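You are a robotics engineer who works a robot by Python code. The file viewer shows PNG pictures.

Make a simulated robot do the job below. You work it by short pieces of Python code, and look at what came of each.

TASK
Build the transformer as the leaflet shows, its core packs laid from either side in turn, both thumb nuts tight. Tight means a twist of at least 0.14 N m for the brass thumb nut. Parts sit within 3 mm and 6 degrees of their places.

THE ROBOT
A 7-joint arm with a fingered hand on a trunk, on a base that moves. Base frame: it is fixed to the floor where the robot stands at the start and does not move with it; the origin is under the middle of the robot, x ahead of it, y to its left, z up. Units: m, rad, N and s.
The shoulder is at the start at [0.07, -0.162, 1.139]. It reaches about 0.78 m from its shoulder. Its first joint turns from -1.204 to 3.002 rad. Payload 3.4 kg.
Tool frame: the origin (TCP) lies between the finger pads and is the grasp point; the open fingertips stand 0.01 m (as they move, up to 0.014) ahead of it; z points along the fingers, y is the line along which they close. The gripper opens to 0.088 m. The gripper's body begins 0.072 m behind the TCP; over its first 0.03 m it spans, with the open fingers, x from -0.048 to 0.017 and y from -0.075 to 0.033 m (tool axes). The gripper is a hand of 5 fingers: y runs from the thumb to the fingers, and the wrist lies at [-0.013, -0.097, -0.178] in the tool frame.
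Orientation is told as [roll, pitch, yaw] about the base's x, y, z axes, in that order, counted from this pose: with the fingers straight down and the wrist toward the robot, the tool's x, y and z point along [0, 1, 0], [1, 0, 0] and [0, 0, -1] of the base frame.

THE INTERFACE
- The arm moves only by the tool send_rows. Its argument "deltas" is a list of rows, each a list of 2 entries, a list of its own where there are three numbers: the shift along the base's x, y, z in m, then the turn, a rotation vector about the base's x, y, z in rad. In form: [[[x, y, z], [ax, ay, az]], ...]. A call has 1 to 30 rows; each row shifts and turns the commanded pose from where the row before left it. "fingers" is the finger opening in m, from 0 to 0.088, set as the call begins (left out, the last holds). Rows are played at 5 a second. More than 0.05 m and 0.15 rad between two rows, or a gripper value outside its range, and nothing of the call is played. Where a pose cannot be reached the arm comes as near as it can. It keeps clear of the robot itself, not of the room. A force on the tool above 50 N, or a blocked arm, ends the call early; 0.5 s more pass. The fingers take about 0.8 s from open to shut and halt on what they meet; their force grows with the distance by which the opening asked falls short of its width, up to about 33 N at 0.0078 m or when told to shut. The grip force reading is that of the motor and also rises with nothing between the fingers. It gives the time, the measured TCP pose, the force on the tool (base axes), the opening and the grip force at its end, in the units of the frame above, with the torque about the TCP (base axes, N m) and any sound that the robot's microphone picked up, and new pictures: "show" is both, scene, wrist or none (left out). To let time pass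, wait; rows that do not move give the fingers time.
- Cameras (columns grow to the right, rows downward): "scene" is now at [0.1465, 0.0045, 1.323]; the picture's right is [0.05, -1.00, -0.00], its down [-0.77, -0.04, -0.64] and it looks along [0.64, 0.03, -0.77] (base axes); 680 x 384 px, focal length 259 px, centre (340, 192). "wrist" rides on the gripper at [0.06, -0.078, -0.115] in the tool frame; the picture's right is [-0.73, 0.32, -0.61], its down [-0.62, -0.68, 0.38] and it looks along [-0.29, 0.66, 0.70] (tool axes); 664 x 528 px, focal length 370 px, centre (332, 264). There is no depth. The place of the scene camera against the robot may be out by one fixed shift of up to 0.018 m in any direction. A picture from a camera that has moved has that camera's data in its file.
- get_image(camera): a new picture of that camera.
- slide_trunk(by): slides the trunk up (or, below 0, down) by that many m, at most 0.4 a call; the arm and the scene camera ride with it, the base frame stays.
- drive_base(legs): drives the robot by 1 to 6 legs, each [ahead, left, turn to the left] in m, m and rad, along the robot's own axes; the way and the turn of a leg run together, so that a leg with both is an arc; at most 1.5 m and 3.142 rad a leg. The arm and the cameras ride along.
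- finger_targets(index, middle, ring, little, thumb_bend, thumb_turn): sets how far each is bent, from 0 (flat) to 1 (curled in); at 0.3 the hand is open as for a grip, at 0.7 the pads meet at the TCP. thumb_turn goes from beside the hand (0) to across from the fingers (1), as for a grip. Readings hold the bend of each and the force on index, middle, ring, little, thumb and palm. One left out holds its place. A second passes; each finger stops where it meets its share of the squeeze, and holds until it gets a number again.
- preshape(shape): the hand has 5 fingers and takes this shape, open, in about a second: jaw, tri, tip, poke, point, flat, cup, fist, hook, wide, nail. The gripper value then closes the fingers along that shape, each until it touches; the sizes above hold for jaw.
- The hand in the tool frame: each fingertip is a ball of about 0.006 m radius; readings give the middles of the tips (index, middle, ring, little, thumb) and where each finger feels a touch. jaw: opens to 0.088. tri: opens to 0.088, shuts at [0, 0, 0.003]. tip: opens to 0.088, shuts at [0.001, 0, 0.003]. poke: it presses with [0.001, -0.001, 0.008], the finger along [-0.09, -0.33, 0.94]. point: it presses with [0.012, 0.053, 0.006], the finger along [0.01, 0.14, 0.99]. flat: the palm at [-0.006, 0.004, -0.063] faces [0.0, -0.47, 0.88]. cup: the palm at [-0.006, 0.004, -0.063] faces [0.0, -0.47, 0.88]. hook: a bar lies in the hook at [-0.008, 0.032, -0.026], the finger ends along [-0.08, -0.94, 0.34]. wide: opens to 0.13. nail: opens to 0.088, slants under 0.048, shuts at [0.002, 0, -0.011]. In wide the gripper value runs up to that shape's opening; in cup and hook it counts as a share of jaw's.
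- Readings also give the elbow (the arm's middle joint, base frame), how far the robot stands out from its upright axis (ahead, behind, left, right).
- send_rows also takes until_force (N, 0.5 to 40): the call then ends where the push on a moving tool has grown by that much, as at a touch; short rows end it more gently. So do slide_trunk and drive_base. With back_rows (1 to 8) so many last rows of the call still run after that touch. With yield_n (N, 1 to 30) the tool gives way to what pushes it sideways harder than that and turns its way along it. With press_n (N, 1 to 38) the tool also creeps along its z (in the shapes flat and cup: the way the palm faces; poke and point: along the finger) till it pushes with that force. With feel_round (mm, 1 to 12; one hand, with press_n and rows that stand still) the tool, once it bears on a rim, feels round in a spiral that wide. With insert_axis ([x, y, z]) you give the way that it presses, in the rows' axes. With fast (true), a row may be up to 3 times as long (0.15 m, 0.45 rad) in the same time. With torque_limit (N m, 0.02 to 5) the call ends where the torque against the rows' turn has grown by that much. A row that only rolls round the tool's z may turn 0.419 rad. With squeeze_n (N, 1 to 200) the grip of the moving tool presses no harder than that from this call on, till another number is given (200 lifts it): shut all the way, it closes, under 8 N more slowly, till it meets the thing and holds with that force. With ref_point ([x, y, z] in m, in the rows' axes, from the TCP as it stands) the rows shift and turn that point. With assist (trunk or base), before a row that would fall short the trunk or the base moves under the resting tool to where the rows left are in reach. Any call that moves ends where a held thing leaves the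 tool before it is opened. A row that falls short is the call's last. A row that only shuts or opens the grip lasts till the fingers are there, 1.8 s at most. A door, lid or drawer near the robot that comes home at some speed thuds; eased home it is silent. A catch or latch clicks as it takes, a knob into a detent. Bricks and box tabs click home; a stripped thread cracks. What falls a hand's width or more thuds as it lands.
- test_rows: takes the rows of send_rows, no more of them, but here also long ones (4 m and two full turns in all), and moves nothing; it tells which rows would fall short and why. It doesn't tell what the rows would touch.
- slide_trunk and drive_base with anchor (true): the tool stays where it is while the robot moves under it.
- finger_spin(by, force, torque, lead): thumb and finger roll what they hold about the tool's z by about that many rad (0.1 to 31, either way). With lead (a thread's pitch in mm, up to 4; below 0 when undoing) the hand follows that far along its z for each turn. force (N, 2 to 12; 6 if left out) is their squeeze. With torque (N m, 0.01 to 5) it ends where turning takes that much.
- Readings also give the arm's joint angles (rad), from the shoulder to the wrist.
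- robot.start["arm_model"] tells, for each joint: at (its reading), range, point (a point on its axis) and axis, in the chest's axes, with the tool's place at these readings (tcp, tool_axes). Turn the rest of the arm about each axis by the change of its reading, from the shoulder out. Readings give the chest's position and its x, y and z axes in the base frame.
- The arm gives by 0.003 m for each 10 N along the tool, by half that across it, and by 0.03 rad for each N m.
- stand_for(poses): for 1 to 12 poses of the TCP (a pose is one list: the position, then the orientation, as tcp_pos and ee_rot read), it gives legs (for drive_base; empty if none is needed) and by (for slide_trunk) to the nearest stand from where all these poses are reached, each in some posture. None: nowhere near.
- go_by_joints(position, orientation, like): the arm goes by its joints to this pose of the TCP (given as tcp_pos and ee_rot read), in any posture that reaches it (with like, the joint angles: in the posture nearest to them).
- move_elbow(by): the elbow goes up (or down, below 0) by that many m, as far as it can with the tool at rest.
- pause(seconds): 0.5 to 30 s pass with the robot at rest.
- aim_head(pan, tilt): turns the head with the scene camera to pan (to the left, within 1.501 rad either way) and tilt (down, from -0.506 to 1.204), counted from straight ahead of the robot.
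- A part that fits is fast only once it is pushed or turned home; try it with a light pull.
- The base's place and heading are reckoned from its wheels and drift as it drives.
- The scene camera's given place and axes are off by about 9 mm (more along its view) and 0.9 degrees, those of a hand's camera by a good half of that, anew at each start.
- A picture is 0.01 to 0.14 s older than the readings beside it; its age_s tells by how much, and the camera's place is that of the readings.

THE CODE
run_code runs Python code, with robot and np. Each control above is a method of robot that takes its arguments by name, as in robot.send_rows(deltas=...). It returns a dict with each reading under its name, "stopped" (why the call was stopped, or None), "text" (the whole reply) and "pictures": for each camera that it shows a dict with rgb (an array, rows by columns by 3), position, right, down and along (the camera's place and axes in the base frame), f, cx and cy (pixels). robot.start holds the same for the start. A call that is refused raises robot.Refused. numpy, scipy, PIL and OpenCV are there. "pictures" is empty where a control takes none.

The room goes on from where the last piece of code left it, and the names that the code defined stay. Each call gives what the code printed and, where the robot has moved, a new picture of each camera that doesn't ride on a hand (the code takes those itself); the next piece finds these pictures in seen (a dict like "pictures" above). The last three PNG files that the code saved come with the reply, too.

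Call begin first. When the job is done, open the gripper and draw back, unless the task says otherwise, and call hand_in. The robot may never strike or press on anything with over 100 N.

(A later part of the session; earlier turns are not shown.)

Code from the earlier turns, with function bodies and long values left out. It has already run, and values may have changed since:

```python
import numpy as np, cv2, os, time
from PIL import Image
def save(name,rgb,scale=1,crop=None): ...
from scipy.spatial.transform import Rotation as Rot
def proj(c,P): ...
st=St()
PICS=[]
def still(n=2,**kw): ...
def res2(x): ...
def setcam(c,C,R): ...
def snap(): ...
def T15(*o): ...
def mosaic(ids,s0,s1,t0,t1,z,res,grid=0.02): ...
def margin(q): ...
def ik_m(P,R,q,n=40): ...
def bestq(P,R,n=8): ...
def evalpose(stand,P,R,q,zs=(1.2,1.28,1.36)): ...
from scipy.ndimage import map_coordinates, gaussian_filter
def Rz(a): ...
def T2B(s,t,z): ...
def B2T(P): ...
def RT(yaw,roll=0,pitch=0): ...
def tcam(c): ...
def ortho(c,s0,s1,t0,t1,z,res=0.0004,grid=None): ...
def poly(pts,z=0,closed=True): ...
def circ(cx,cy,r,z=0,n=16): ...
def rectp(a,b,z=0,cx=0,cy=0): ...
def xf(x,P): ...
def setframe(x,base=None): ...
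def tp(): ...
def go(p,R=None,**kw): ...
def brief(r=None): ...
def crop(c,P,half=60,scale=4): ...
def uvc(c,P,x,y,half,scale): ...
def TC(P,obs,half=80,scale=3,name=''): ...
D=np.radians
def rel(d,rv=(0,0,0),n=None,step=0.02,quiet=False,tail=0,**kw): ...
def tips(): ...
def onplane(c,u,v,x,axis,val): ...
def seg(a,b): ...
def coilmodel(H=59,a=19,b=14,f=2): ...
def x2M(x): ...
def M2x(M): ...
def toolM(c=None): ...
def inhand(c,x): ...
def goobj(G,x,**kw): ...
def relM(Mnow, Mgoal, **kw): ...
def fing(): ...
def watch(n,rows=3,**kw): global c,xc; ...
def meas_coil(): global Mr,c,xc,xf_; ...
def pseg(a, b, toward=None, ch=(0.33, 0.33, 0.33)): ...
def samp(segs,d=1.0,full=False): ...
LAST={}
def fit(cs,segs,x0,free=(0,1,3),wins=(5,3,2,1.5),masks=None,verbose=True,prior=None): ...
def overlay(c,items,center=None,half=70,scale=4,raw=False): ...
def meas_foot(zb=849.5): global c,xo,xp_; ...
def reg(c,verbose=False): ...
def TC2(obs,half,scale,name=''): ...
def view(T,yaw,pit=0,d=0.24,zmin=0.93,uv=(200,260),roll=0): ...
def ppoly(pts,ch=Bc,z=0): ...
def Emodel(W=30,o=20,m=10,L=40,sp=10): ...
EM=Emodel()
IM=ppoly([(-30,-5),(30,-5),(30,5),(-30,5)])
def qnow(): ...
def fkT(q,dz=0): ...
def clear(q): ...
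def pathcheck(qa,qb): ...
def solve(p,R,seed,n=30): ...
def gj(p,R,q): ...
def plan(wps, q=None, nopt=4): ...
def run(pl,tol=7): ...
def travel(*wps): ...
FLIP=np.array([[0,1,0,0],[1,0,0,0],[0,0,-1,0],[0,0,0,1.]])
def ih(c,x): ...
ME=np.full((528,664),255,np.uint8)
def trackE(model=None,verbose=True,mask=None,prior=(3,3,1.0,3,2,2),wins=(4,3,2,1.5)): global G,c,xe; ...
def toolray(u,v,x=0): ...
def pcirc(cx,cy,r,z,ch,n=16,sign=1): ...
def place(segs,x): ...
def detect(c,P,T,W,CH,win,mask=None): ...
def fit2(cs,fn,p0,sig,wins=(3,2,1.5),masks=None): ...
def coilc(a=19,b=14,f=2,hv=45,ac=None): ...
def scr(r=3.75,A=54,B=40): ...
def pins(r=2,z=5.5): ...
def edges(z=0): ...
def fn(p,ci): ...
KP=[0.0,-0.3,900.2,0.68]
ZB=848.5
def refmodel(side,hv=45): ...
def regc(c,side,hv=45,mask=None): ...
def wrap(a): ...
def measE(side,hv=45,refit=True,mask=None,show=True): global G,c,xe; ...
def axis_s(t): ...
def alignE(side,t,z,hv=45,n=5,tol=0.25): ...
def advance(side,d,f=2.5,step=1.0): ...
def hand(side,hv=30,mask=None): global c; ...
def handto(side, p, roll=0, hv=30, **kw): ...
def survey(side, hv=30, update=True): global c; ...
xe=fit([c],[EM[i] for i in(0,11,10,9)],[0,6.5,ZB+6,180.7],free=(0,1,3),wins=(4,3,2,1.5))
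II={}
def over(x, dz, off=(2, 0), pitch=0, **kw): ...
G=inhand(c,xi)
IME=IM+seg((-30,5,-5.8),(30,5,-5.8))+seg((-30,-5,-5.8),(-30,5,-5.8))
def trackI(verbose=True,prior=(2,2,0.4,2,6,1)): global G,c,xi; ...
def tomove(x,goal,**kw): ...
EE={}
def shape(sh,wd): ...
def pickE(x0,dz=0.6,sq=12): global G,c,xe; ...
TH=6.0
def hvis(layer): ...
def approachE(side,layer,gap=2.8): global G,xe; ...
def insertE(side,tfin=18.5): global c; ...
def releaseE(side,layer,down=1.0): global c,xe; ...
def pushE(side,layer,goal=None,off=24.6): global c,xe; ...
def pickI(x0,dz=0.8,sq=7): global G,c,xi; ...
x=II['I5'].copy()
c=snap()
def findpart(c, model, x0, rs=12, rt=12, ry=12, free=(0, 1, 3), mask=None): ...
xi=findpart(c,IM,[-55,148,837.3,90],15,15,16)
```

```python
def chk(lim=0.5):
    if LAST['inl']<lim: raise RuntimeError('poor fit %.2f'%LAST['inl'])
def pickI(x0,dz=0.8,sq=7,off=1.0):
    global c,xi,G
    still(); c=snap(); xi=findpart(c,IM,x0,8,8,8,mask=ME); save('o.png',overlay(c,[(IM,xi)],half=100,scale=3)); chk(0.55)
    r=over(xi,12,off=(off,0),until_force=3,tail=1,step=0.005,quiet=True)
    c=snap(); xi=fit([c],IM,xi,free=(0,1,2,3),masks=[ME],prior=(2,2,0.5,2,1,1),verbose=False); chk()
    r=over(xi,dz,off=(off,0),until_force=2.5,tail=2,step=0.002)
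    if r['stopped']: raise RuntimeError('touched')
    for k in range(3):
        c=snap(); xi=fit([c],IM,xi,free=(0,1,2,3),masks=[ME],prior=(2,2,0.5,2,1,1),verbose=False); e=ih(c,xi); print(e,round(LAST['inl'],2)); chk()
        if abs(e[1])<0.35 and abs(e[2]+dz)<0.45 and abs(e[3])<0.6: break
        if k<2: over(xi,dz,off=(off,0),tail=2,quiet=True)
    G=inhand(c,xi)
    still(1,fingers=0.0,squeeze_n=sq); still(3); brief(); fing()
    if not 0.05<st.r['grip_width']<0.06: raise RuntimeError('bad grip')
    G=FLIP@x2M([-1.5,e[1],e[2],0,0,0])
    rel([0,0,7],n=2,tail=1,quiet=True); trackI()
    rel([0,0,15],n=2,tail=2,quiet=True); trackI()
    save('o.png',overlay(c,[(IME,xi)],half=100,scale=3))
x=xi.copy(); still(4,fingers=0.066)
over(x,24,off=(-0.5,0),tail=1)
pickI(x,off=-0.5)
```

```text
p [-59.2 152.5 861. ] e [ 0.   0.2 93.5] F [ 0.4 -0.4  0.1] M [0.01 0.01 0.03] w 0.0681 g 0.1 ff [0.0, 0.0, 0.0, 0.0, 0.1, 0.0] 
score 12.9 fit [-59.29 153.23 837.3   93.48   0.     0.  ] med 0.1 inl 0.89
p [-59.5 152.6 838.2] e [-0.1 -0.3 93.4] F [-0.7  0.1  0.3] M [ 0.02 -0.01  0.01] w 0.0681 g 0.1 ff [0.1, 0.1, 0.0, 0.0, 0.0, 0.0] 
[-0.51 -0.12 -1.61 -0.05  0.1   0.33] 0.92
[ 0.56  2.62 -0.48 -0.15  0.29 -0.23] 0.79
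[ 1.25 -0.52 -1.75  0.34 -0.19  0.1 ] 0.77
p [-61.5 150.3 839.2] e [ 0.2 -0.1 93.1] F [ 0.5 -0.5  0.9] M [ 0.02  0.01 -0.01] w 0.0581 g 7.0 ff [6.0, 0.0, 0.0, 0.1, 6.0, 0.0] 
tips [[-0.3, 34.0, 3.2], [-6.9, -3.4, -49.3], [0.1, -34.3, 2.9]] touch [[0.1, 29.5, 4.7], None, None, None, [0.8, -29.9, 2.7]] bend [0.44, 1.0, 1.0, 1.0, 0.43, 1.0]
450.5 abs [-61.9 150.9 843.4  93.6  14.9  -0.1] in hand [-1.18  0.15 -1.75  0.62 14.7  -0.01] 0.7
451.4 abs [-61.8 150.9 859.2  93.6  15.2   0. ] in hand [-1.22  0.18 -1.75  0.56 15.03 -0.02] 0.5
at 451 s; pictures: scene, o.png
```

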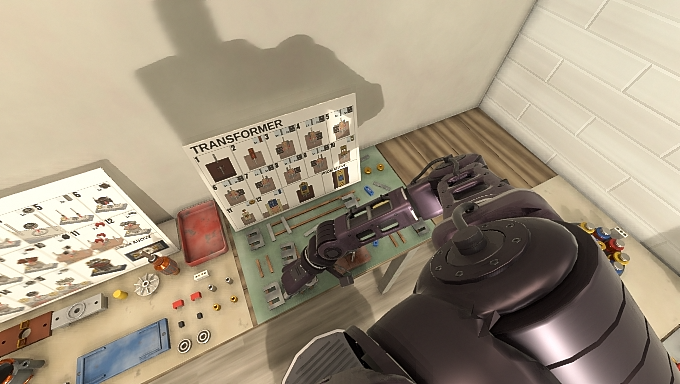

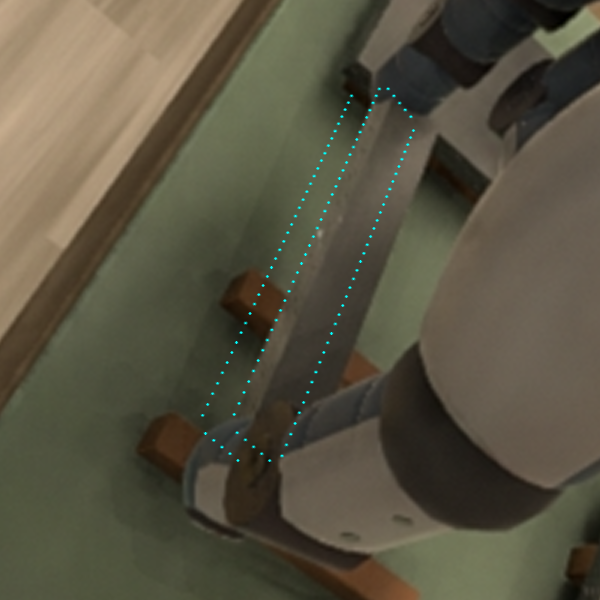

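```python
NG=(1.2,-2,0.8)
def Ibox(c,x,ch=NG):
    # silhouette + creases of an I pack as seen from camera c
    cam=np.linalg.inv(x2M(x))@np.r_[tcam(c)['position']*1000,1]; out=[]
    pts=[(-30,-5),(30,-5),(30,5),(-30,5)]
    for i in range(4):
        a=np.r_[pts[i],0.];b=np.r_[pts[(i+1)%4],0.];d=b-a;n=np.array([d[1],-d[0],0])/np.linalg.norm(d)
        if n@(cam[:3]-a)>0: out+=pseg(a,b)+pseg(a-[0,0,TH],b-[0,0,TH],(0,0,1),ch)
        else: out+=pseg(a,b,-n,ch)
    return out
x0=M2x(toolM(c)@FLIP@x2M([-1.3,-2.7,-0.9,0,0,0]))
mod=Ibox(c,x0); xi=fit([c],mod,x0,free=range(6),masks=[ME],prior=(1,3,0.7,2,10,1),wins=(4,3,2,1.5)); print(ih(c,xi)); G=inhand(c,xi)
save('o.png',overlay(c,[(mod,xi)],half=100,scale=4))
```

```text
fit [-58.62 151.11 859.82  93.41   2.45   0.08] med 0.09 inl 0.93
[-1.17 -3.   -1.08  0.35  2.24  0.06]
at 451 s; pictures: o.png
```

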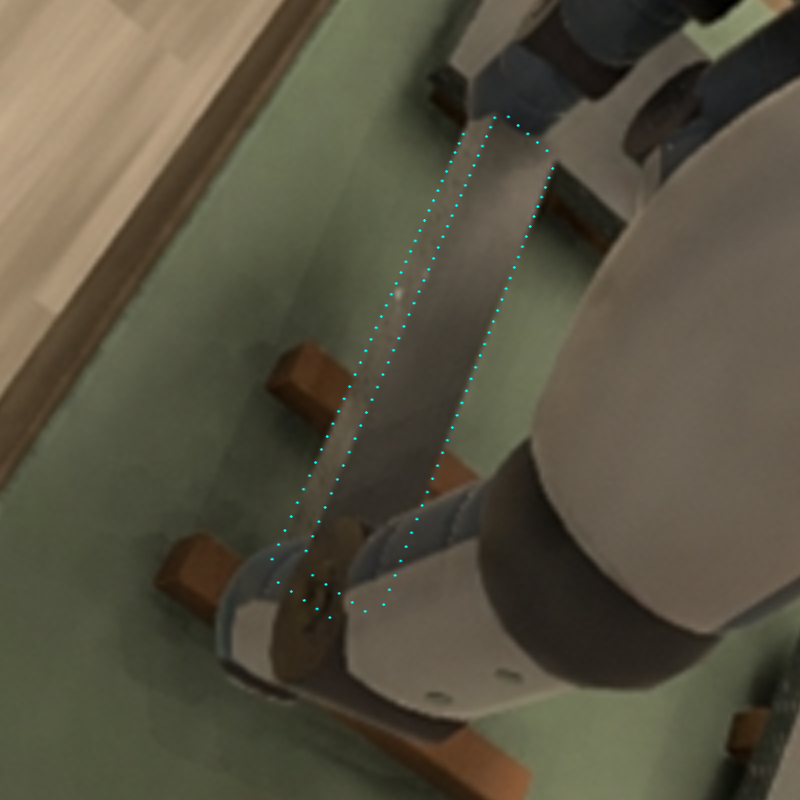

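```python
def fitI(c,x0,free=(0,1,3),prior=None,wins=(4,3,2,1.5),verbose=False,mask=None):
    x0=np.r_[x0,[0]*(6-len(x0))]
    return fit([c],Ibox(c,x0),x0,free=free,masks=[ME if mask is None else mask],prior=prior,wins=wins,verbose=verbose)
def trackI(verbose=True,prior=(1.5,1.5,0.4,1.5,6,0.7)):
    global c,xi,G
    c=snap(); xi=fitI(c,M2x(toolM(c)@G),range(6),prior); G=inhand(c,xi)
    if verbose: print(st.r['time'],'abs',xi.round(1),'in hand',ih(c,xi),round(LAST['inl'],2))
def findI(c,x0,r=8,ry=8,mask=None):
    x0=np.r_[x0,[0]*(6-len(x0))]; mod=[s for s in Ibox(c,x0) if s[2] is not None]
    x=findpart(c,mod,x0,r,r,ry,mask=ME if mask is None else mask); return fitI(c,x,verbose=True,mask=mask,wins=(2,1.5))
def pickI(x0,dz=0.8,sq=7,off=1.0,grab=True):
    global c,xi,G
    still(); c=snap(); xi=findI(c,x0); save('o.png',overlay(c,[(Ibox(c,xi),xi)],half=100,scale=3)); chk(0.55)
    r=over(xi,12,off=(off,0),until_force=3,tail=1,step=0.005,quiet=True)
    c=snap(); xi=fitI(c,xi,(0,1,2,3),(2,2,0.5,2,1,1)); chk()
    r=over(xi,dz,off=(off,0),until_force=2.5,tail=2,step=0.002)
    if r['stopped']: raise RuntimeError('touched')
    for k in range(3):
        c=snap(); xi=fitI(c,xi,(0,1,2,3),(2,2,0.5,2,1,1)); e=ih(c,xi); print(e,round(LAST['inl'],2)); chk()
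        if abs(e[1])<0.5 and abs(e[2]+dz)<0.6 and abs(e[3])<0.7: break
        if abs(e[1])>2: save('o.png',overlay(c,[(Ibox(c,xi),xi)],half=100,scale=3)); raise RuntimeError('jump')
        if k<2: over(xi,dz,off=(off,0),tail=2,quiet=True)
    a=overlay(c,[(Ibox(c,xi),xi)],half=100,scale=3)
    still(1,fingers=0.0,squeeze_n=sq); still(3); brief(); fing()
    if not 0.05<st.r['grip_width']<0.06: raise RuntimeError('bad grip')
    G=FLIP@x2M([-1.5,e[1],e[2],0,0,0])
    rel([0,0,7],n=2,tail=1,quiet=True); trackI()
    rel([0,0,15],n=2,tail=2,quiet=True); trackI()
    save('o.png',np.hstack([a,overlay(c,[(Ibox(c,xi),xi)],half=100,scale=3)]))
tomove(xi,[-36,138,850,90],tail=1)
rel([0,0,-16],n=16,until_force=2)
still(4,fingers=0.07); rel([0,0,22],quiet=True)
pickI([-36,139,837.3,90])
```

```text
p [-38.2 139.5 850.5] e [ 0.3 -0.2 89.7] F [-0.  -0.2  0.4] M [ 0.03 -0.   -0.02] w 0.0588 g 6.8 ff [5.9, 0.0, 0.0, 0.0, 6.0, 0.1] 
p [-39.  138.2 837.2] e [ 0.3 -0.2 89.7] F [-0.3  0.7  1.8] M [ 0.01 -0.   -0.02] w 0.0564 g 7.0 ff [6.2, 0.1, 0.1, 0.0, 6.6, 0.1] stopped in row 15: the force on the tool changed by as much as was asked; the commanded pose now lies on the row's line, as far along as the tool got
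score 2.8 fit [-36.22 139.23 837.3   90.18   0.     0.  ] med 0.12 inl 0.36
fit [-36.3  139.23 837.3   89.95   0.     0.  ] med 0.1 inl 0.54
Traceback (most recent call last):
  File "code90", line 34, in <module>
    pickI([-36,139,837.3,90])
    ~~~~~^^^^^^^^^^^^^^^^^^^^
  File "code90", line 14, in pickI
    still(); c=snap(); xi=findI(c,x0); save('o.png',overlay(c,[(Ibox(c,xi),xi)],half=100,scale=3)); chk(0.55)
                                                                                                    ~~~^^^^^^
  File "code88", line 3, in chk
    if LAST['inl']<lim: raise RuntimeError('poor fit %.2f'%LAST['inl'])
                        ^^^^^^^^^^^^^^^^^^^^^^^^^^^^^^^^^^^^^^^^^^^^^^^
RuntimeError: poor fit 0.54
at 459 s; pictures: scene, o.png
```

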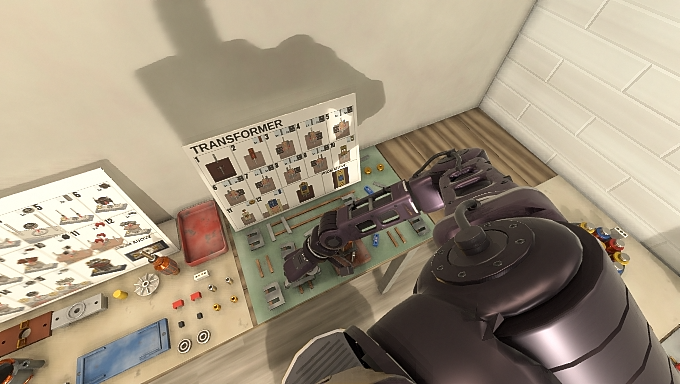

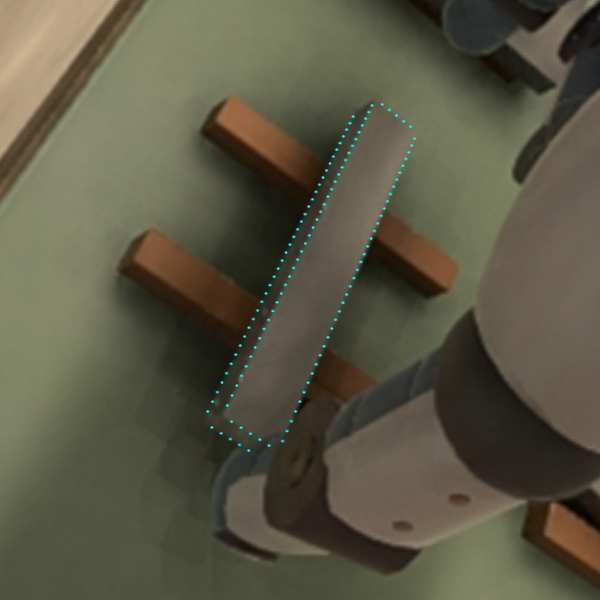

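```python
def prism(c,x,pts,th=None,occl=True):
    th=TH if th is None else th
    x=np.r_[x,[0]*(6-len(x))]; cam=np.linalg.inv(x2M(x))@np.r_[tcam(c)['position']*1000,1]; out=[]
    for i in range(len(pts)):
        a=np.r_[pts[i],0.];b=np.r_[pts[(i+1)%len(pts)],0.];d=b-a;n=np.array([d[1],-d[0],0])/np.linalg.norm(d)
        out+=pseg(a,b)
        v=cam[:3]-a
        if n@v/abs(v[2])>0.12: out+=pseg(a-[0,0,th],b-[0,0,th])
    return out
def Ibox(c,x): return prism(c,x,[(-30,-5),(30,-5),(30,5),(-30,5)])
def coarse(c,model,x0,rs=8,rt=8,ry=8,mask=None):
    T=tcam(c); P,Tn=samp(model,2.0); W=np.cross(Tn,[0,0,1.]); W/=np.linalg.norm(W,axis=1)[:,None]+1e-9
    g=gaussian_filter(T['rgb'].astype(float),(0.8,0.8,0)); best=[]; x0=np.r_[x0,[0]*(6-len(x0))]
    gs,gt=np.meshgrid(np.arange(-rs,rs+.1,0.7),np.arange(-rt,rt+.1,0.7)); O=np.c_[gs.ravel()+x0[0],gt.ravel()+x0[1],np.full(gs.size,x0[2])]
    for yw in np.arange(-ry,ry+.1,1.5):
        Rm=Rot.from_euler('xyz',[x0[4],x0[5],x0[3]+yw],degrees=True).as_matrix(); v=[]
        for sg in(1,-1):
            uv=proj(T,(O[:,None]+((P+sg*0.6*W)@Rm.T)[None])/1000); v.append(np.stack([map_coordinates(g[...,k],[uv[...,1],uv[...,0]],order=1,mode='nearest') for k in range(3)],-1))
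        d=np.minimum(np.linalg.norm(v[0]-v[1],axis=-1),16)
        if mask is not None: d=np.where(mask[np.clip(uv[...,1].astype(int),0,527),np.clip(uv[...,0].astype(int),0,663)]>0,d,6)
        sc=d.mean(1);k=sc.argmax();best.append((sc[k],np.r_[O[k],x0[3]+yw,x0[4],x0[5]]))
    b=max(best,key=lambda a:a[0]); print('score',round(b[0],1),end=' '); return b[1]
def findI(c,x0,r=8,ry=8,mask=None):
    x=coarse(c,Ibox(c,x0),x0,r,r,ry,ME if mask is None else mask); return fitI(c,x,verbose=True,mask=mask,wins=(2,1.5))
def fitI(c,x0,free=(0,1,3),prior=None,wins=(3,2,1.5),verbose=False,mask=None):
    x0=np.r_[x0,[0]*(6-len(x0))]
    return fit([c],Ibox(c,x0),x0,free=free,masks=[ME if mask is None else mask],prior=prior,wins=wins,verbose=verbose)
pickI([-36,139,837.3,90])
```

```text
score 14.1 fit [-36.35 139.32 837.3   90.     0.     0.  ] med 0.1 inl 0.85
p [-36.2 140.8 837.3] e [ 0.   0.  90.1] F [-0.2  0.3  0.6] M [0.03 0.03 0.02] w 0.071 g 0.0 ff [0.0, 0.0, 0.1, 0.0, 0.0, 0.0] 
[-1.32 -0.12 -0.86 -0.15  0.03  0.03] 1.0
p [-36.1 140.9 837.4] e [-0.1  0.  90.1] F [-0.2  0.2  0.6] M [-0.01  0.    0.  ] w 0.0575 g 6.8 ff [6.2, 0.1, 0.1, 0.0, 6.2, 0.0] 
tips [[-0.3, 32.6, 3.7], [-7.4, -2.0, -48.2], [-0.4, -34.1, 3.8]] touch [[0.7, 29.8, 3.4], None, None, None, [0.5, -30.1, 2.5]] bend [0.44, 1.0, 1.0, 1.0, 0.43, 1.0]
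465.3 abs [-36.  140.6 844.7  90.3  -0.8   0. ] in hand [-1.16  0.16 -0.9   0.12 -0.69  0.03] 1.09
466.3 abs [-37.5 140.2 858.9  88.3   0.3  -0. ] in hand [-0.96  0.51 -1.07 -1.88  0.4   0.01] 1.14
at 466 s; pictures: scene, o.png
```

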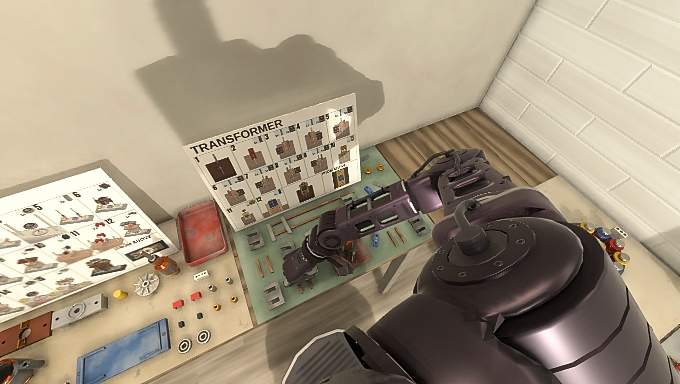

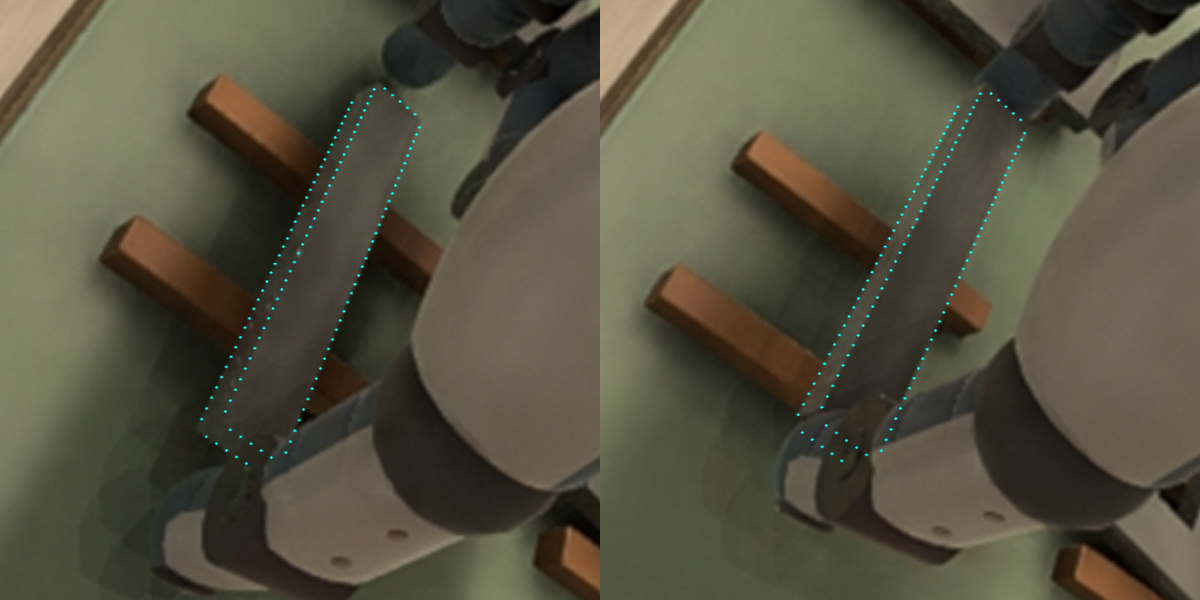

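```python
def hoverI(side,layer,tI,sI=0.4,gap=1.0):
    global c,xi,G
    sg=1 if side=='L' else -1; hv=hvis(layer); z=ZB+TH*layer+gap; yw=(180 if side=='L' else 0)+0.2
    still(); trackI(); a=overlay(c,[(Ibox(c,xi),xi)],half=100,scale=3)
    survey(side,hv); xi=M2x(c['TM']@G)
    dy=(FLIP@G)[0,3]; sgoal=sI+(-sg)*dy*0.8
    tomove(xi,[sgoal,tI+sg*0.6,z+3,yw],tail=2,until_force=2.5,step=0.003)
    for k in range(3):
        c=snap(); regc(c,side,hv,ME); xi=M2x(c['TM']@G); print(xi.round(2),np.round(c['q'],2))
        if abs(xi[0]-sgoal)<0.4 and abs(xi[1]-tI)<0.35 and abs(xi[2]-z)<0.5 and abs(wrap(xi[3]-yw))<0.7: break
        if k<2:
            r=tomove(xi,[sgoal,tI,z,yw],tail=2,until_force=2,step=0.002,quiet=True)
            if r['stopped']: print(r['stopped'])
    save('o.png',np.hstack([a,overlay(c,[(Ibox(c,xi),xi)],half=100,scale=3)]))
def releaseI(side,layer,tI):
    global c,xi
    sg=1 if side=='L' else -1; hv=hvis(layer)
    still(5,fingers=0.067); brief()
    rel([0,0,12],until_force=3,quiet=True); rel([0,sg*34,8],tail=2,quiet=True)
    survey(side,hv)
    xi=fit([c],[IM[0],IM[3]],[0.5,tI,ZB+TH*layer,(180 if side=='L' else 0)],free=(0,1,3),wins=(4,3,2,1.5))
    save('o.png',overlay(c,[(IM,xi)],center=proj(tcam(c),[0,0,0.87]),half=(120,120),scale=3.5))
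rel([0,0,25],quiet=True)
travel(([-25,110,920],D(110)),([-1,75,930],np.pi),([-0.5,42,885],np.pi))
hoverI('L',2,20.2)
```

```text
p [ -0.   42.6 884.9] e [ -0.3  -0.1 179.9] F [ 0.6  0.4 -1. ] M [0.   0.   0.01] w 0.0586 g 6.6 ff [6.4, 0.0, 0.1, 0.0, 6.5, 0.0] 
[ 1.143  0.716 -2.08   1.386  1.939 -1.154 -2.403]
472.4 abs [  0.2  41.7 882.2 178.1   0.5   0. ] in hand [-0.43  0.03 -2.25 -1.82  0.78  0.06] 1.04
pic [ 0.71  0.89 -0.02 -0.04] coil [ 0.77 -0.41  0.14] 0.14
p [  2.   21.1 866.8] e [   0.2    0.  -178. ] F [ 0.1  0.8 -0.4] M [ 0.    0.   -0.02] w 0.0556 g 6.7 ff [6.3, 0.1, 0.0, 0.1, 6.2, 0.1] 
[   1.4    20.86  864.37 -179.81    0.93    0.03] [0.19 0.82]
[  -3.91   22.41  859.34 -177.66    0.95   -0.02] [0.34 0.43]
[  5.37  20.2  864.27 178.53   0.93  -0.22] [0.19 0.45]
at 477 s; pictures: scene, o.png
```

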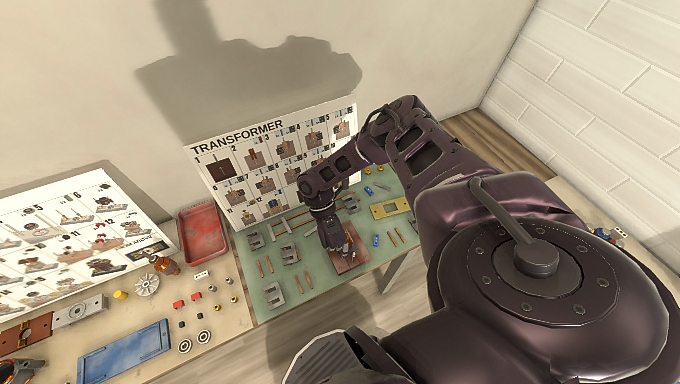

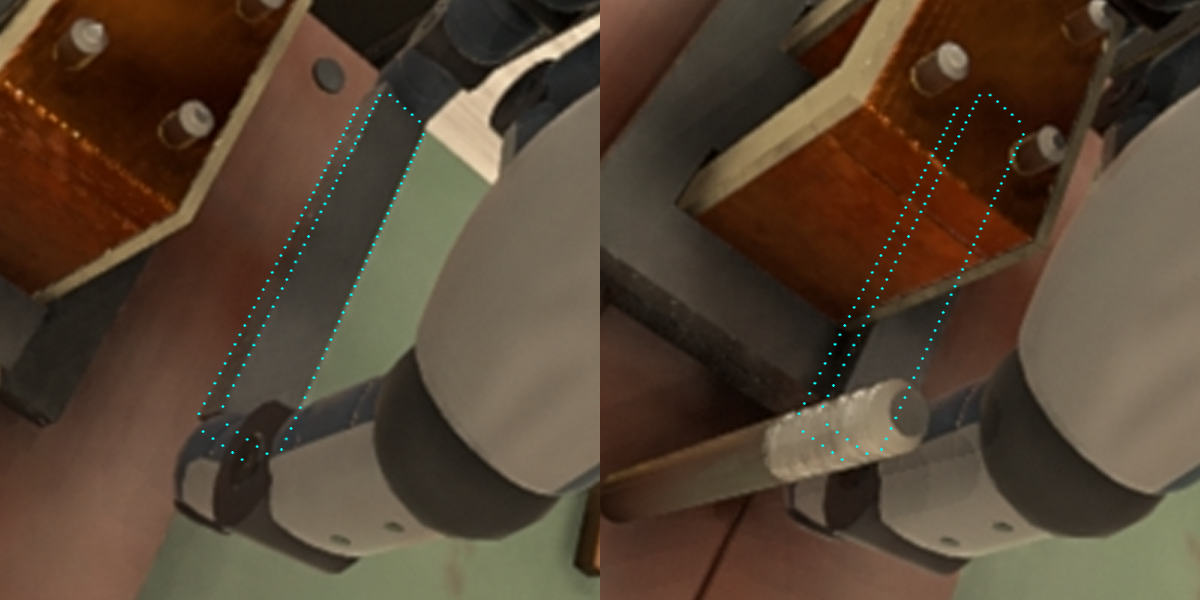

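```python
OFFS={'L':np.array([0.8,0.9,0.4,0]),'R':np.array([0.1,0.1,0.3,0])}
def regc(c,side,hv=45,mask=None):
    c.pop('T',None); mod=refmodel(side,hv); best=None; o=OFFS[side]
    for d in ([0,0],[1,0],[-1,0],[0,1],[0,-1],[1,1],[-1,-1],[1,-1],[-1,1]):
        x=fit([c],mod,o+[d[0],d[1],0,0],free=(0,1,2,3),wins=(6,4,2.5,1.5),verbose=False,masks=[ME],prior=(1.5,1.5,0.6,0.25,1,1))
        if best is None or LAST['inl']>best[0]: best=(LAST['inl'],LAST['med'],x)
        if best[0]>0.85: break
    x=best[2]; Mi=np.linalg.inv(x2M(x)); T=tcam(c); A=Mi[:3,:3]
    T['position']=A@T['position']+Mi[:3,3]/1000
    for k in('right','down','along'): T[k]=A@T[k]
    c['reg']=x; c['TM']=Mi@toolM(c); c['q']=(best[1],best[0])
    if best[0]<0.62 or np.abs(x[:3]-o[:3]).max()>2.3:
        save('o.png',overlay(c,[(mod,[0,0,0,0])],center=proj(T,[0,0,0.88]),half=130,scale=3)); raise RuntimeError('registration poor %s %s'%(x,c['q']))
    return x
for i in (c['i']-2,c['i']-1,c['i']):
    cc=PICS[i]; print(regc(cc,'L',hvis(2)).round(2),cc['q'],M2x(cc['TM']@FLIP).round(2))
brief(); fing()
save('o.png',np.hstack([overlay(PICS[i],[(Ibox(PICS[i],M2x(PICS[i]['TM']@G)),M2x(PICS[i]['TM']@G)),(EM,[0.57,-7.25,860.5,-0.5])],center=(305,355),half=(60,65),scale=4) for i in(c['i']-2,c['i']-1,c['i'])]))
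```

```text
[ 0.08  0.75  0.17 -0.02  0.    0.  ] (0.16326080588649583, np.float64(0.8110749185667753)) [   0.94   20.9   866.58 -177.99    0.14   -0.04]
[ 0.04  1.76  0.49 -0.04  0.    0.  ] (0.19014914357998472, np.float64(0.8013029315960912)) [  -0.37   20.57  864.34 -177.99    0.17   -0.09]
[ 0.81  1.78  0.17 -0.1   0.    0.  ] (0.21983000515520731, np.float64(0.7752442996742671)) [   4.32   18.61  865.91 -179.78    0.14   -0.29]
p [  4.7  20.7 865.9] e [   0.1   -0.3 -179.9] F [ 0.1  1.  -0.5] M [ 0.01 -0.02 -0.02] w 0.0559 g 7.1 ff [6.4, 0.0, 0.0, 0.1, 6.2, 0.1] 
tips [[0.1, 34.1, 2.6], [-7.4, -2.0, -48.2], [0.2, -33.9, 3.2]] touch [[0.0, 30.0, 3.0], None, None, None, [0.2, -29.8, 2.2]] bend [0.44, 1.0, 1.0, 1.0, 0.44, 1.0]
at 477 s; pictures: o.png
```

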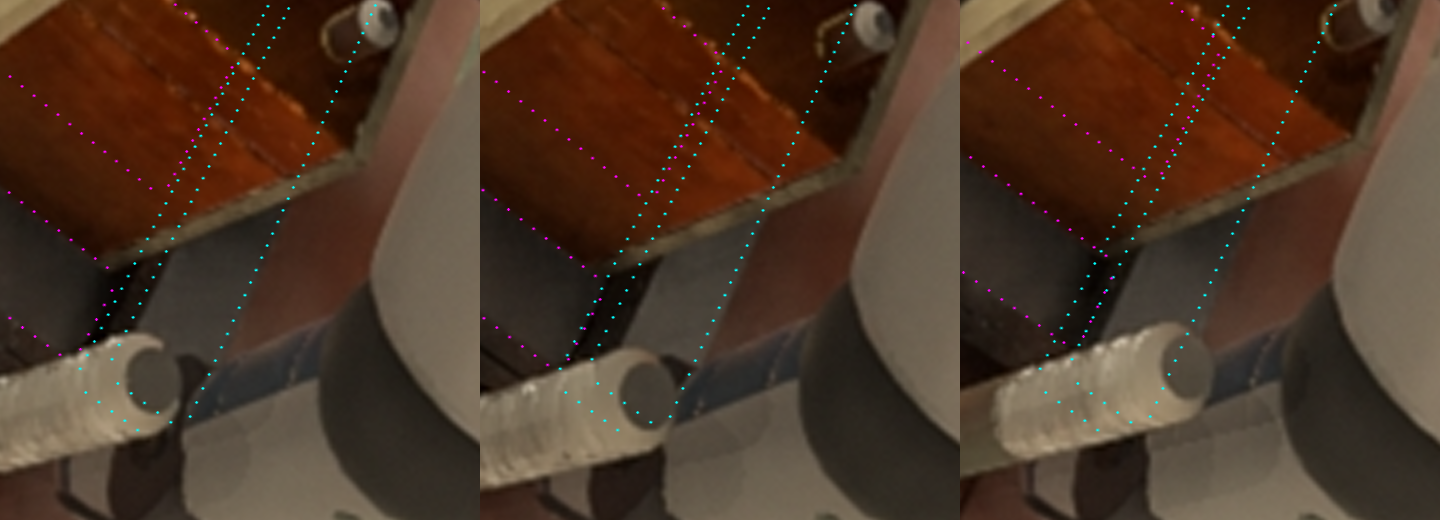

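```python
rel([-3.5,20,8],tail=2,until_force=3,step=0.004); fing()
G=FLIP@x2M([-1.2,0,-0.9,0,0,0])
def trackI(verbose=True,z0=-0.9):
    global c,xi,G
    c=snap(); g=M2x(FLIP@G); g[2]=z0; g[5]=0; x0=M2x(toolM(c)@FLIP@x2M(g)); best=None
    for dy,dx in ((0,0),(-2,0.5),(2,-0.5),(0,1),(0,-1)):
        x=fitI(c,M2x(x2M(x0)@x2M([0,dx,0,dy])),(0,1,3,4),(1,2,0.4,2,4,0.7))
        if best is None or LAST['inl']>best[0]+0.03: best=(LAST['inl'],x)
    xi=best[1]; LAST['inl']=best[0]; G=inhand(c,xi)
    if verbose: print(st.r['time'],'abs',xi.round(1),'in hand',ih(c,xi),round(LAST['inl'],2))
trackI(); save('o.png',overlay(c,[(Ibox(c,xi),xi)],half=100,scale=4))
```

```text
p [  2.5  37.9 875. ] e [   0.1   -0.3 -179.8] F [ 0.1  0.1 -0.3] M [0.   0.   0.01] w 0.056 g 7.2 ff [6.4, 0.0, 0.1, 0.0, 6.3, 0.1] 
tips [[0.1, 34.1, 2.6], [-7.4, -2.0, -48.2], [0.2, -33.9, 3.2]] touch [[0.0, 30.1, 3.2], None, None, None, [0.1, -30.1, 3.4]] bend [0.44, 1.0, 1.0, 1.0, 0.44, 1.0]
479.0 abs [   3.3   37.7  873.7 -179.6    0.8   -0.3] in hand [-1.4   0.04 -0.9   0.23  0.73  0.  ] 0.95
at 479 s; pictures: scene, o.png
```

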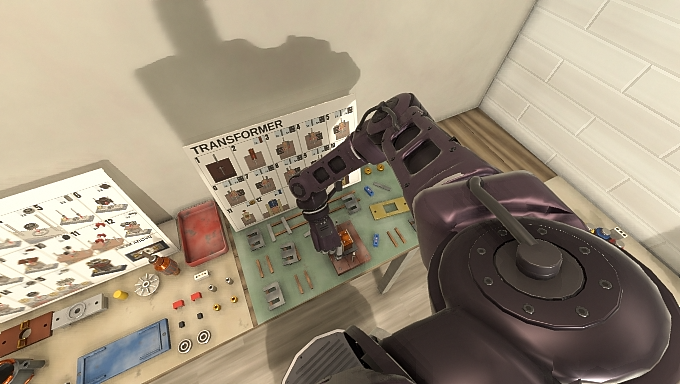

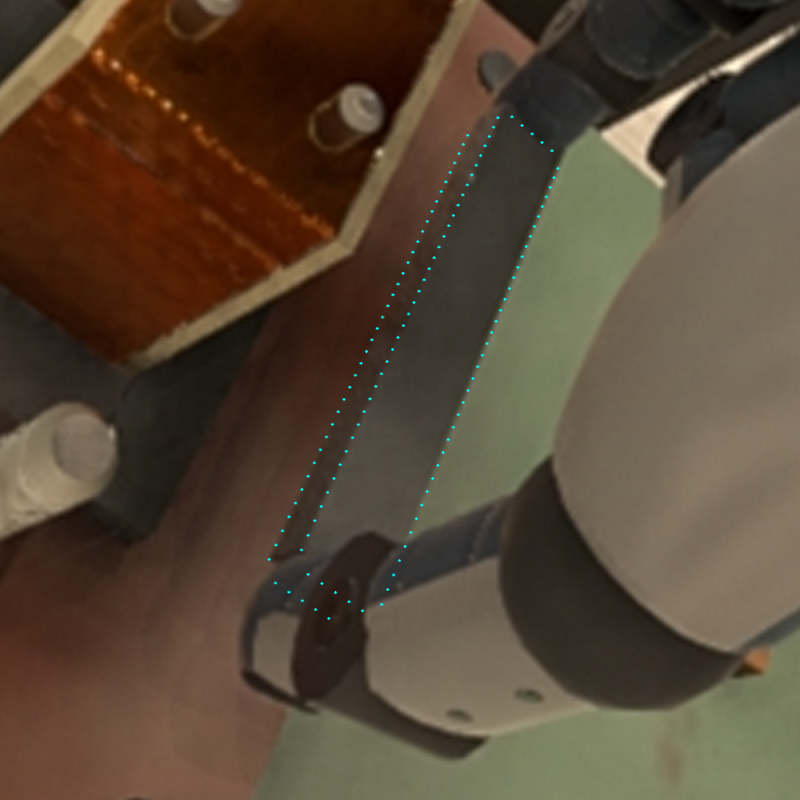

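```python
def hoverI(side,layer,tI,sI=0.4,gap=1.0):
    global c,xi,G
    sg=1 if side=='L' else -1; hv=hvis(layer); z=ZB+TH*layer+gap; yw=(180 if side=='L' else 0)+0.2
    still(); trackI(); chk(0.6); a=overlay(c,[(Ibox(c,xi),xi)],half=100,scale=3); w0=st.r['grip_width']
    regc(c,side,hv); xi=M2x(c['TM']@G)
    dy=(FLIP@G)[0,3]; sgoal=sI+(-sg)*dy*0.8
    r=tomove(xi,[sgoal,tI+sg*0.8,z+3,yw],tail=2,until_force=2.5,step=0.003)
    ok=False
    for k in range(4):
        c=snap(); regc(c,side,hv); xi=M2x(c['TM']@G); print(xi.round(2),np.round(c['q'],2),st.r['grip_width'])
        if abs(xi[0]-sgoal)<0.5 and abs(xi[1]-tI)<0.4 and abs(xi[2]-z)<0.6 and abs(wrap(xi[3]-yw))<0.7: ok=True; break
        if abs(xi[0]-sgoal)>2.5 or abs(xi[1]-tI)>3: break
        if k<3:
            r=tomove(xi,[sgoal,tI,z,yw],tail=2,until_force=2,step=0.002,quiet=True)
            if r['stopped']: print(r['stopped'])
    save('o.png',np.hstack([a,overlay(c,[(Ibox(c,xi),xi)],half=100,scale=3)]))
    return ok
ok=hoverI('L',2,20.3); print(ok)
if ok: releaseI('L',2,20.3)
```

```text
479.5 abs [   3.3   37.7  873.6 -179.7    1.1   -0.3] in hand [-1.45  0.04 -0.9   0.21  1.02 -0.  ] 0.92
p [  1.1  22.3 865.8] e [  0.1   0.  179.7] F [-0.   0.5 -0.6] M [-0.01  0.02  0.  ] w 0.056 g 6.8 ff [6.3, 0.1, 0.1, 0.0, 6.3, 0.1] 
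[  1.76  21.19 864.53 179.98   1.19   0.02] [0.21 0.8 ] 0.056
[   1.59   20.91  861.71 -179.98    1.16    0.03] [0.19 0.78] 0.056
[   1.53   20.32  861.65 -179.47    1.18    0.06] [0.18 0.78] 0.056
True
p [  1.3  20.8 862.9] e [   0.2    0.2 -179.8] F [ 0.4 -0.2 -0.9] M [ 0.01 -0.01 -0.05] w 0.0669 g 0.0 ff [0.1, 0.1, 0.1, 0.1, 0.0, 0.0] 
pic [ 0.69  0.82 -0.28 -0.12] coil [ 0.73 -0.43  0.13] 0.14
fit [  0.28  20.11 860.5  179.81   0.     0.  ] med 0.11 inl 1.0
at 487 s; pictures: scene, o.png
```

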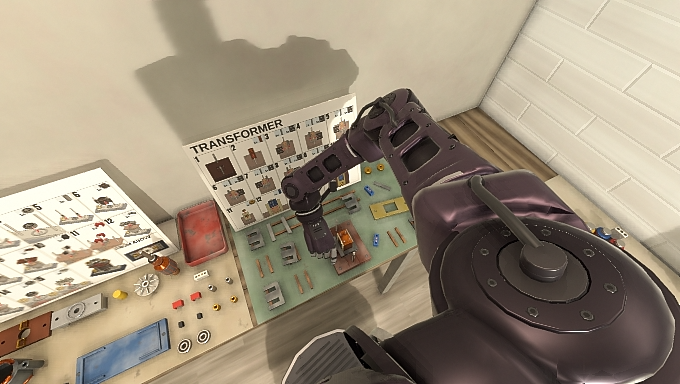

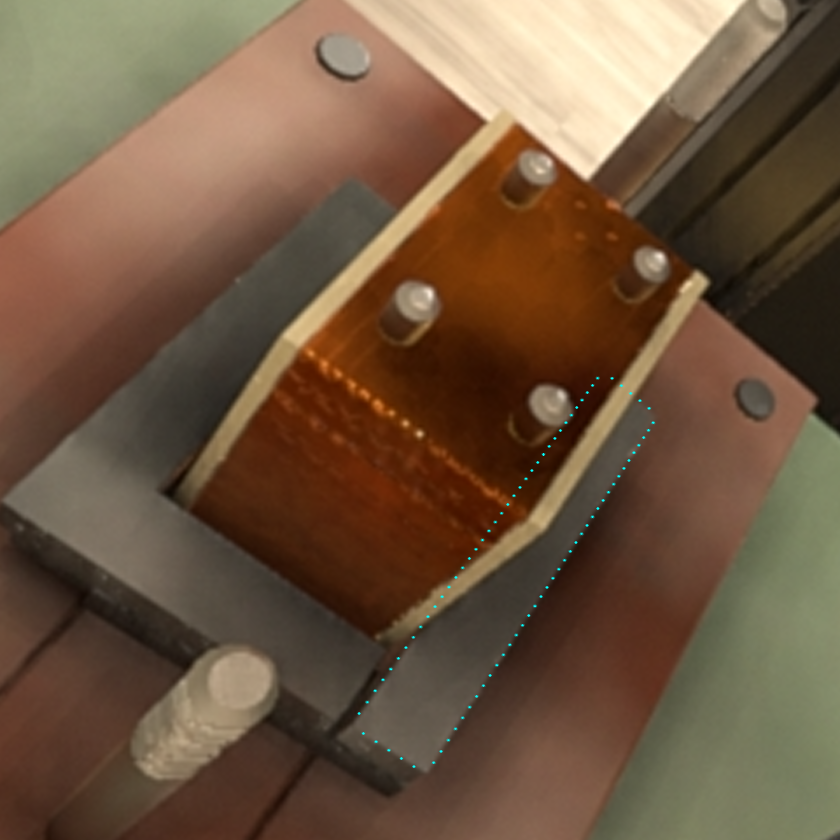

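```python
def pickE(x0,dz=0.6,sq=12,off=1.5):
    global c,xe,G
    still(); c=snap(); xe=findpart(c,EM,x0,6,6,6,mask=ME); save('o.png',overlay(c,[(EM,xe)],half=100,scale=3)); chk(0.5)
    over(xe,10,off=(off,0),until_force=3,tail=1,step=0.005,quiet=True)
    c=snap(); xe=fit([c],EM,xe,free=(0,1,2,3),masks=[ME],prior=(2,2,0.7,2,1,1),verbose=False); chk(0.45)
    r=over(xe,dz,off=(off,0),until_force=2.5,tail=2,step=0.002)
    if r['stopped']: raise RuntimeError('touched')
    for k in range(3):
        c=snap(); xe=fit([c],EM,xe,free=(0,1,2,3),masks=[ME],prior=(2,2,0.7,2,1,1),verbose=False); e=ih(c,xe); print(e,round(LAST['inl'],2)); chk(0.45)
        if abs(e[1])<0.5 and abs(e[2]+dz)<0.5: break
        if abs(e[1])>2: raise RuntimeError('jump')
        if k<2: over(xe,dz,off=(off,0),tail=2,quiet=True)
    still(1,fingers=0.0,squeeze_n=sq); still(3); brief(); fing()
    if not 0.05<st.r['grip_width']<0.06: raise RuntimeError('bad grip')
    G=FLIP@x2M([-2,e[1],e[2],0,0,0])
    rel([0,0,8],n=2,tail=1,quiet=True); trackE(prior=(2,2,0.4,2,1.5,1))
    rel([0,0,17],n=2,tail=2,quiet=True); trackE(prior=(2,2,0.4,2,1.5,1))
    save('o.png',overlay(c,[(EM,xe)],half=100,scale=3))
rel([0,15,35],quiet=True); shape('tri',0.072)
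x=EE['E4'].copy(); x[4:]=0
travel(([10,95,940],np.pi),([30,130,935],1.3),([x[0],x[1],900],D(x[3])),([x[0]+1.5,x[1],865],D(x[3])))
pickE(x)
```

```text
p [ 51.7 145.5 865.9] e [ 0.2  0.2 -7.9] F [-0.4  0.4  0.8] M [-0.01  0.02 -0.01] w 0.0711 g 0.0 ff [0.1, 0.1, 0.1, 0.0, 0.0, 0.0] 
[ 1.021  0.555 -2.136  1.758  0.188 -1.292  2.279]
score 10.5 fit [ 51.96 146.32 837.27  -8.86   0.     0.  ] med 0.11 inl 0.74
p [ 53.7 145.  838.7] e [ 0.1 -0.1 -8.8] F [-0.1  0.  -0.4] M [-0.01  0.02  0.01] w 0.0711 g 0.0 ff [0.0, 0.0, 0.0, 0.0, 0.0, 0.1] 
[-1.72 -0.03 -1.1  -0.01 -0.05  0.14] 0.78
[-1.6   0.57 -0.19  0.   -0.03  0.14] 0.8
[-1.66 -0.15 -0.27  0.    0.39 -0.03] 0.79
p [ 52.7 145.8 837.4] e [-0.4  0.1 -8.8] F [ 0.3  0.1 -0.1] M [0.   0.   0.04] w 0.0545 g 12.0 ff [6.3, 5.7, 0.0, 0.0, 12.0, 0.1] 
tips [[7.2, 33.8, 2.8], [-7.7, 34.5, 2.9], [-0.1, -34.9, 2.9]] touch [[6.8, 29.9, 3.7], [-8.1, 30.3, 3.0], None, None, [-0.2, -30.0, 2.9]] bend [0.45, 0.45, 1.0, 1.0, 0.46, 0.99]
508.5 abs [ 52.4 146.5 845.9  -8.9   0.4   0.3] in hand [-0.43 -0.45 -0.43 -0.07  0.79  0.32] 0.81
509.5 abs [ 52.8 146.  861.7  -8.9   0.3   0.4] in hand [-0.38 -0.48 -0.54 -0.04  0.75  0.39] 0.7
at 510 s; pictures: scene, o.png
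```

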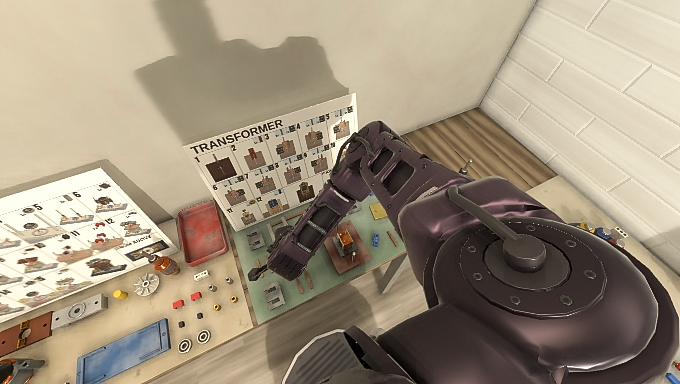

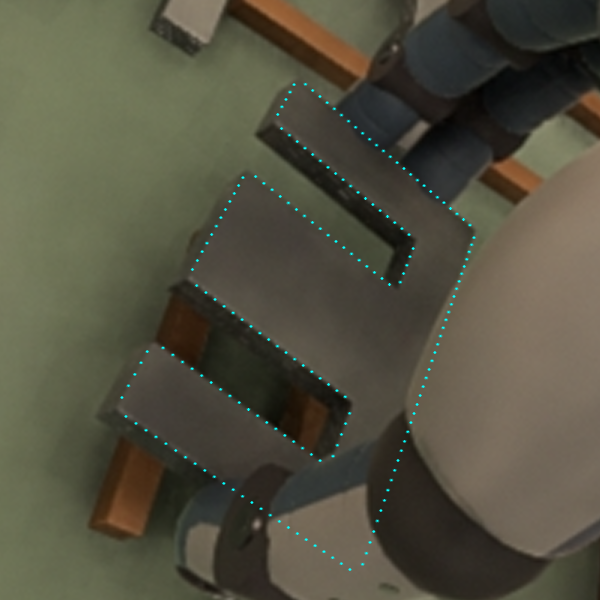

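```python
rel([0,0,20],quiet=True)
travel(([35,130,935],0.5),([10,90,955],1.5),([0,70,950],2.6),([0,58,935],np.pi),([0,55,885],np.pi))
print(approachE('L',3))
```

```text
p [  0.7  56.1 884.6] e [ -0.1  -0.3 180. ] F [ 0.2 -0.4 -1.2] M [ 0.02 -0.02 -0.02] w 0.0539 g 12.1 ff [5.9, 5.8, 0.0, 0.0, 11.8, 0.0] 
[ 1.159  0.681 -2.094  1.386  1.957 -1.154 -2.379]
521.4 abs [  0.6  56.2 884.4 180.9   0.4   0.1] in hand [-0.23 -0.71 -0.61  0.84  0.47  0.33] 0.58
pic [ 1.05  1.26 -0.21 -0.04] coil [ 0.64 -0.37  0.17] 0.15
p [  1.5  42.3 869.9] e [ -0.2  -0.3 179.5] F [-1.1  0.1 -0.5] M [ 0.    0.   -0.01] w 0.0539 g 12.1 ff [6.1, 5.7, 0.1, 0.0, 11.8, 0.0] 
reg [ 1.05  0.89  0.15 -0.04] [0.14 1.03] pred [   0.71   41.83  869.13 -179.62    0.26    0.01] E [   0.72   41.4   869.1  -180.33    0.18    0.08] 0.65
  tip err 0.01 yaw err -0.50
reg [ 1.32  0.94 -0.08 -0.07] [0.15 1.03] pred [   0.58   39.15  869.37 -179.56    0.29    0.01] E [   0.59   38.8   869.35 -180.09    0.3    -0.01] 0.63
  tip err -0.03 yaw err -0.26
True
at 524 s; pictures: scene, o.png
```

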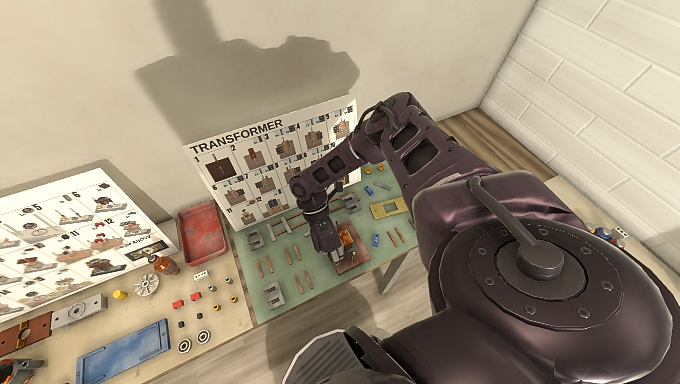

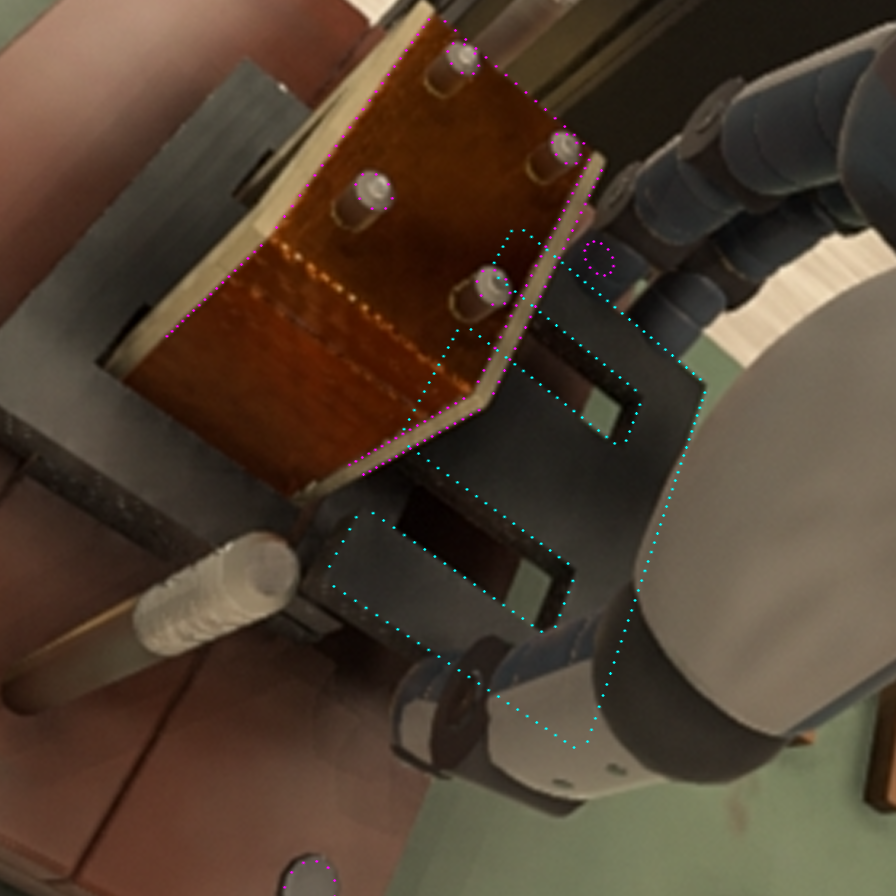

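```python
ok=insertE('L'); print(ok)
if ok:
    releaseE('L',3); chk(0.45); a=np.array(Image.open('o.png')); save('a.png',a,0.8)
    if abs(xe[1]-18.5)<3: pushE('L',3)
```

```text
p [ -0.4  30.9 869.5] e [ -0.2  -0.3 179.5] F [ 0.7 -0.6 -1. ] M [ 0.03 -0.05 -0.01] w 0.0539 g 11.8 ff [6.0, 5.6, 0.0, 0.0, 11.8, 0.0] 
p [  1.6  19.7 870.5] e [ -0.2  -0.3 179.5] F [-1.  -0.7 -1.6] M [-0.01  0.   -0.02] w 0.0539 g 12.0 ff [6.1, 5.3, 0.1, 0.0, 11.5, 0.0] 
True
p [  1.6  19.2 870.3] e [ -0.2  -0.3 179.5] F [-0.5  0.3  0.3] M [ 0.    0.02 -0.01] w 0.0676 g 0.1 ff [0.0, 0.0, 0.0, 0.0, 0.1, 0.1] 
p [  0.6  54.7 881.7] e [ -0.2  -0.3 179.5] F [ 0.7 -0.4 -0.2] M [ 0.03 -0.02 -0.02] w 0.0677 g 0.1 ff [0.1, 0.0, 0.1, 0.0, 0.0, 0.0] 
pic [ 0.35  0.19  0.72 -0.05] coil [ 0.75 -0.38  0.24] 0.14
fit [  0.96  18.34 866.5  179.38   0.     0.  ] med 0.12 inl 0.59
hand [   0.99   46.95  867.19 -179.63   -0.05    0.01]
p [  2.8  34.6 867.7] e [  -0.1    0.1 -179.8] F [0.6 0.  0.6] M [ 0.01 -0.03 -0.03] w 0.0281 g 0.1 ff [0.2, 0.0, 0.1, 0.0, 0.0, 0.0] 
hand [   1.94   33.85  867.06 -179.64   -0.06    0.01]
p [  2.9  32.1 868. ] e [  -0.1    0.1 -179.8] F [ 0.8  1.3 -0.4] M [0.02 0.01 0.02] w 0.0281 g 0.1 ff [0.1, 0.0, 0.1, 0.1, 0.1, 0.0] 
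hand [   2.04   30.92  867.63 -179.63   -0.07   -0.04]
pic [ 0.89  0.11 -0.25 -0.12] coil [ 0.71 -0.37  0.15] 0.15
fit [  0.96   6.8  866.5  179.39   0.     0.  ] med 0.1 inl 0.61
at 544 s; pictures: scene, a.png, o.png
```

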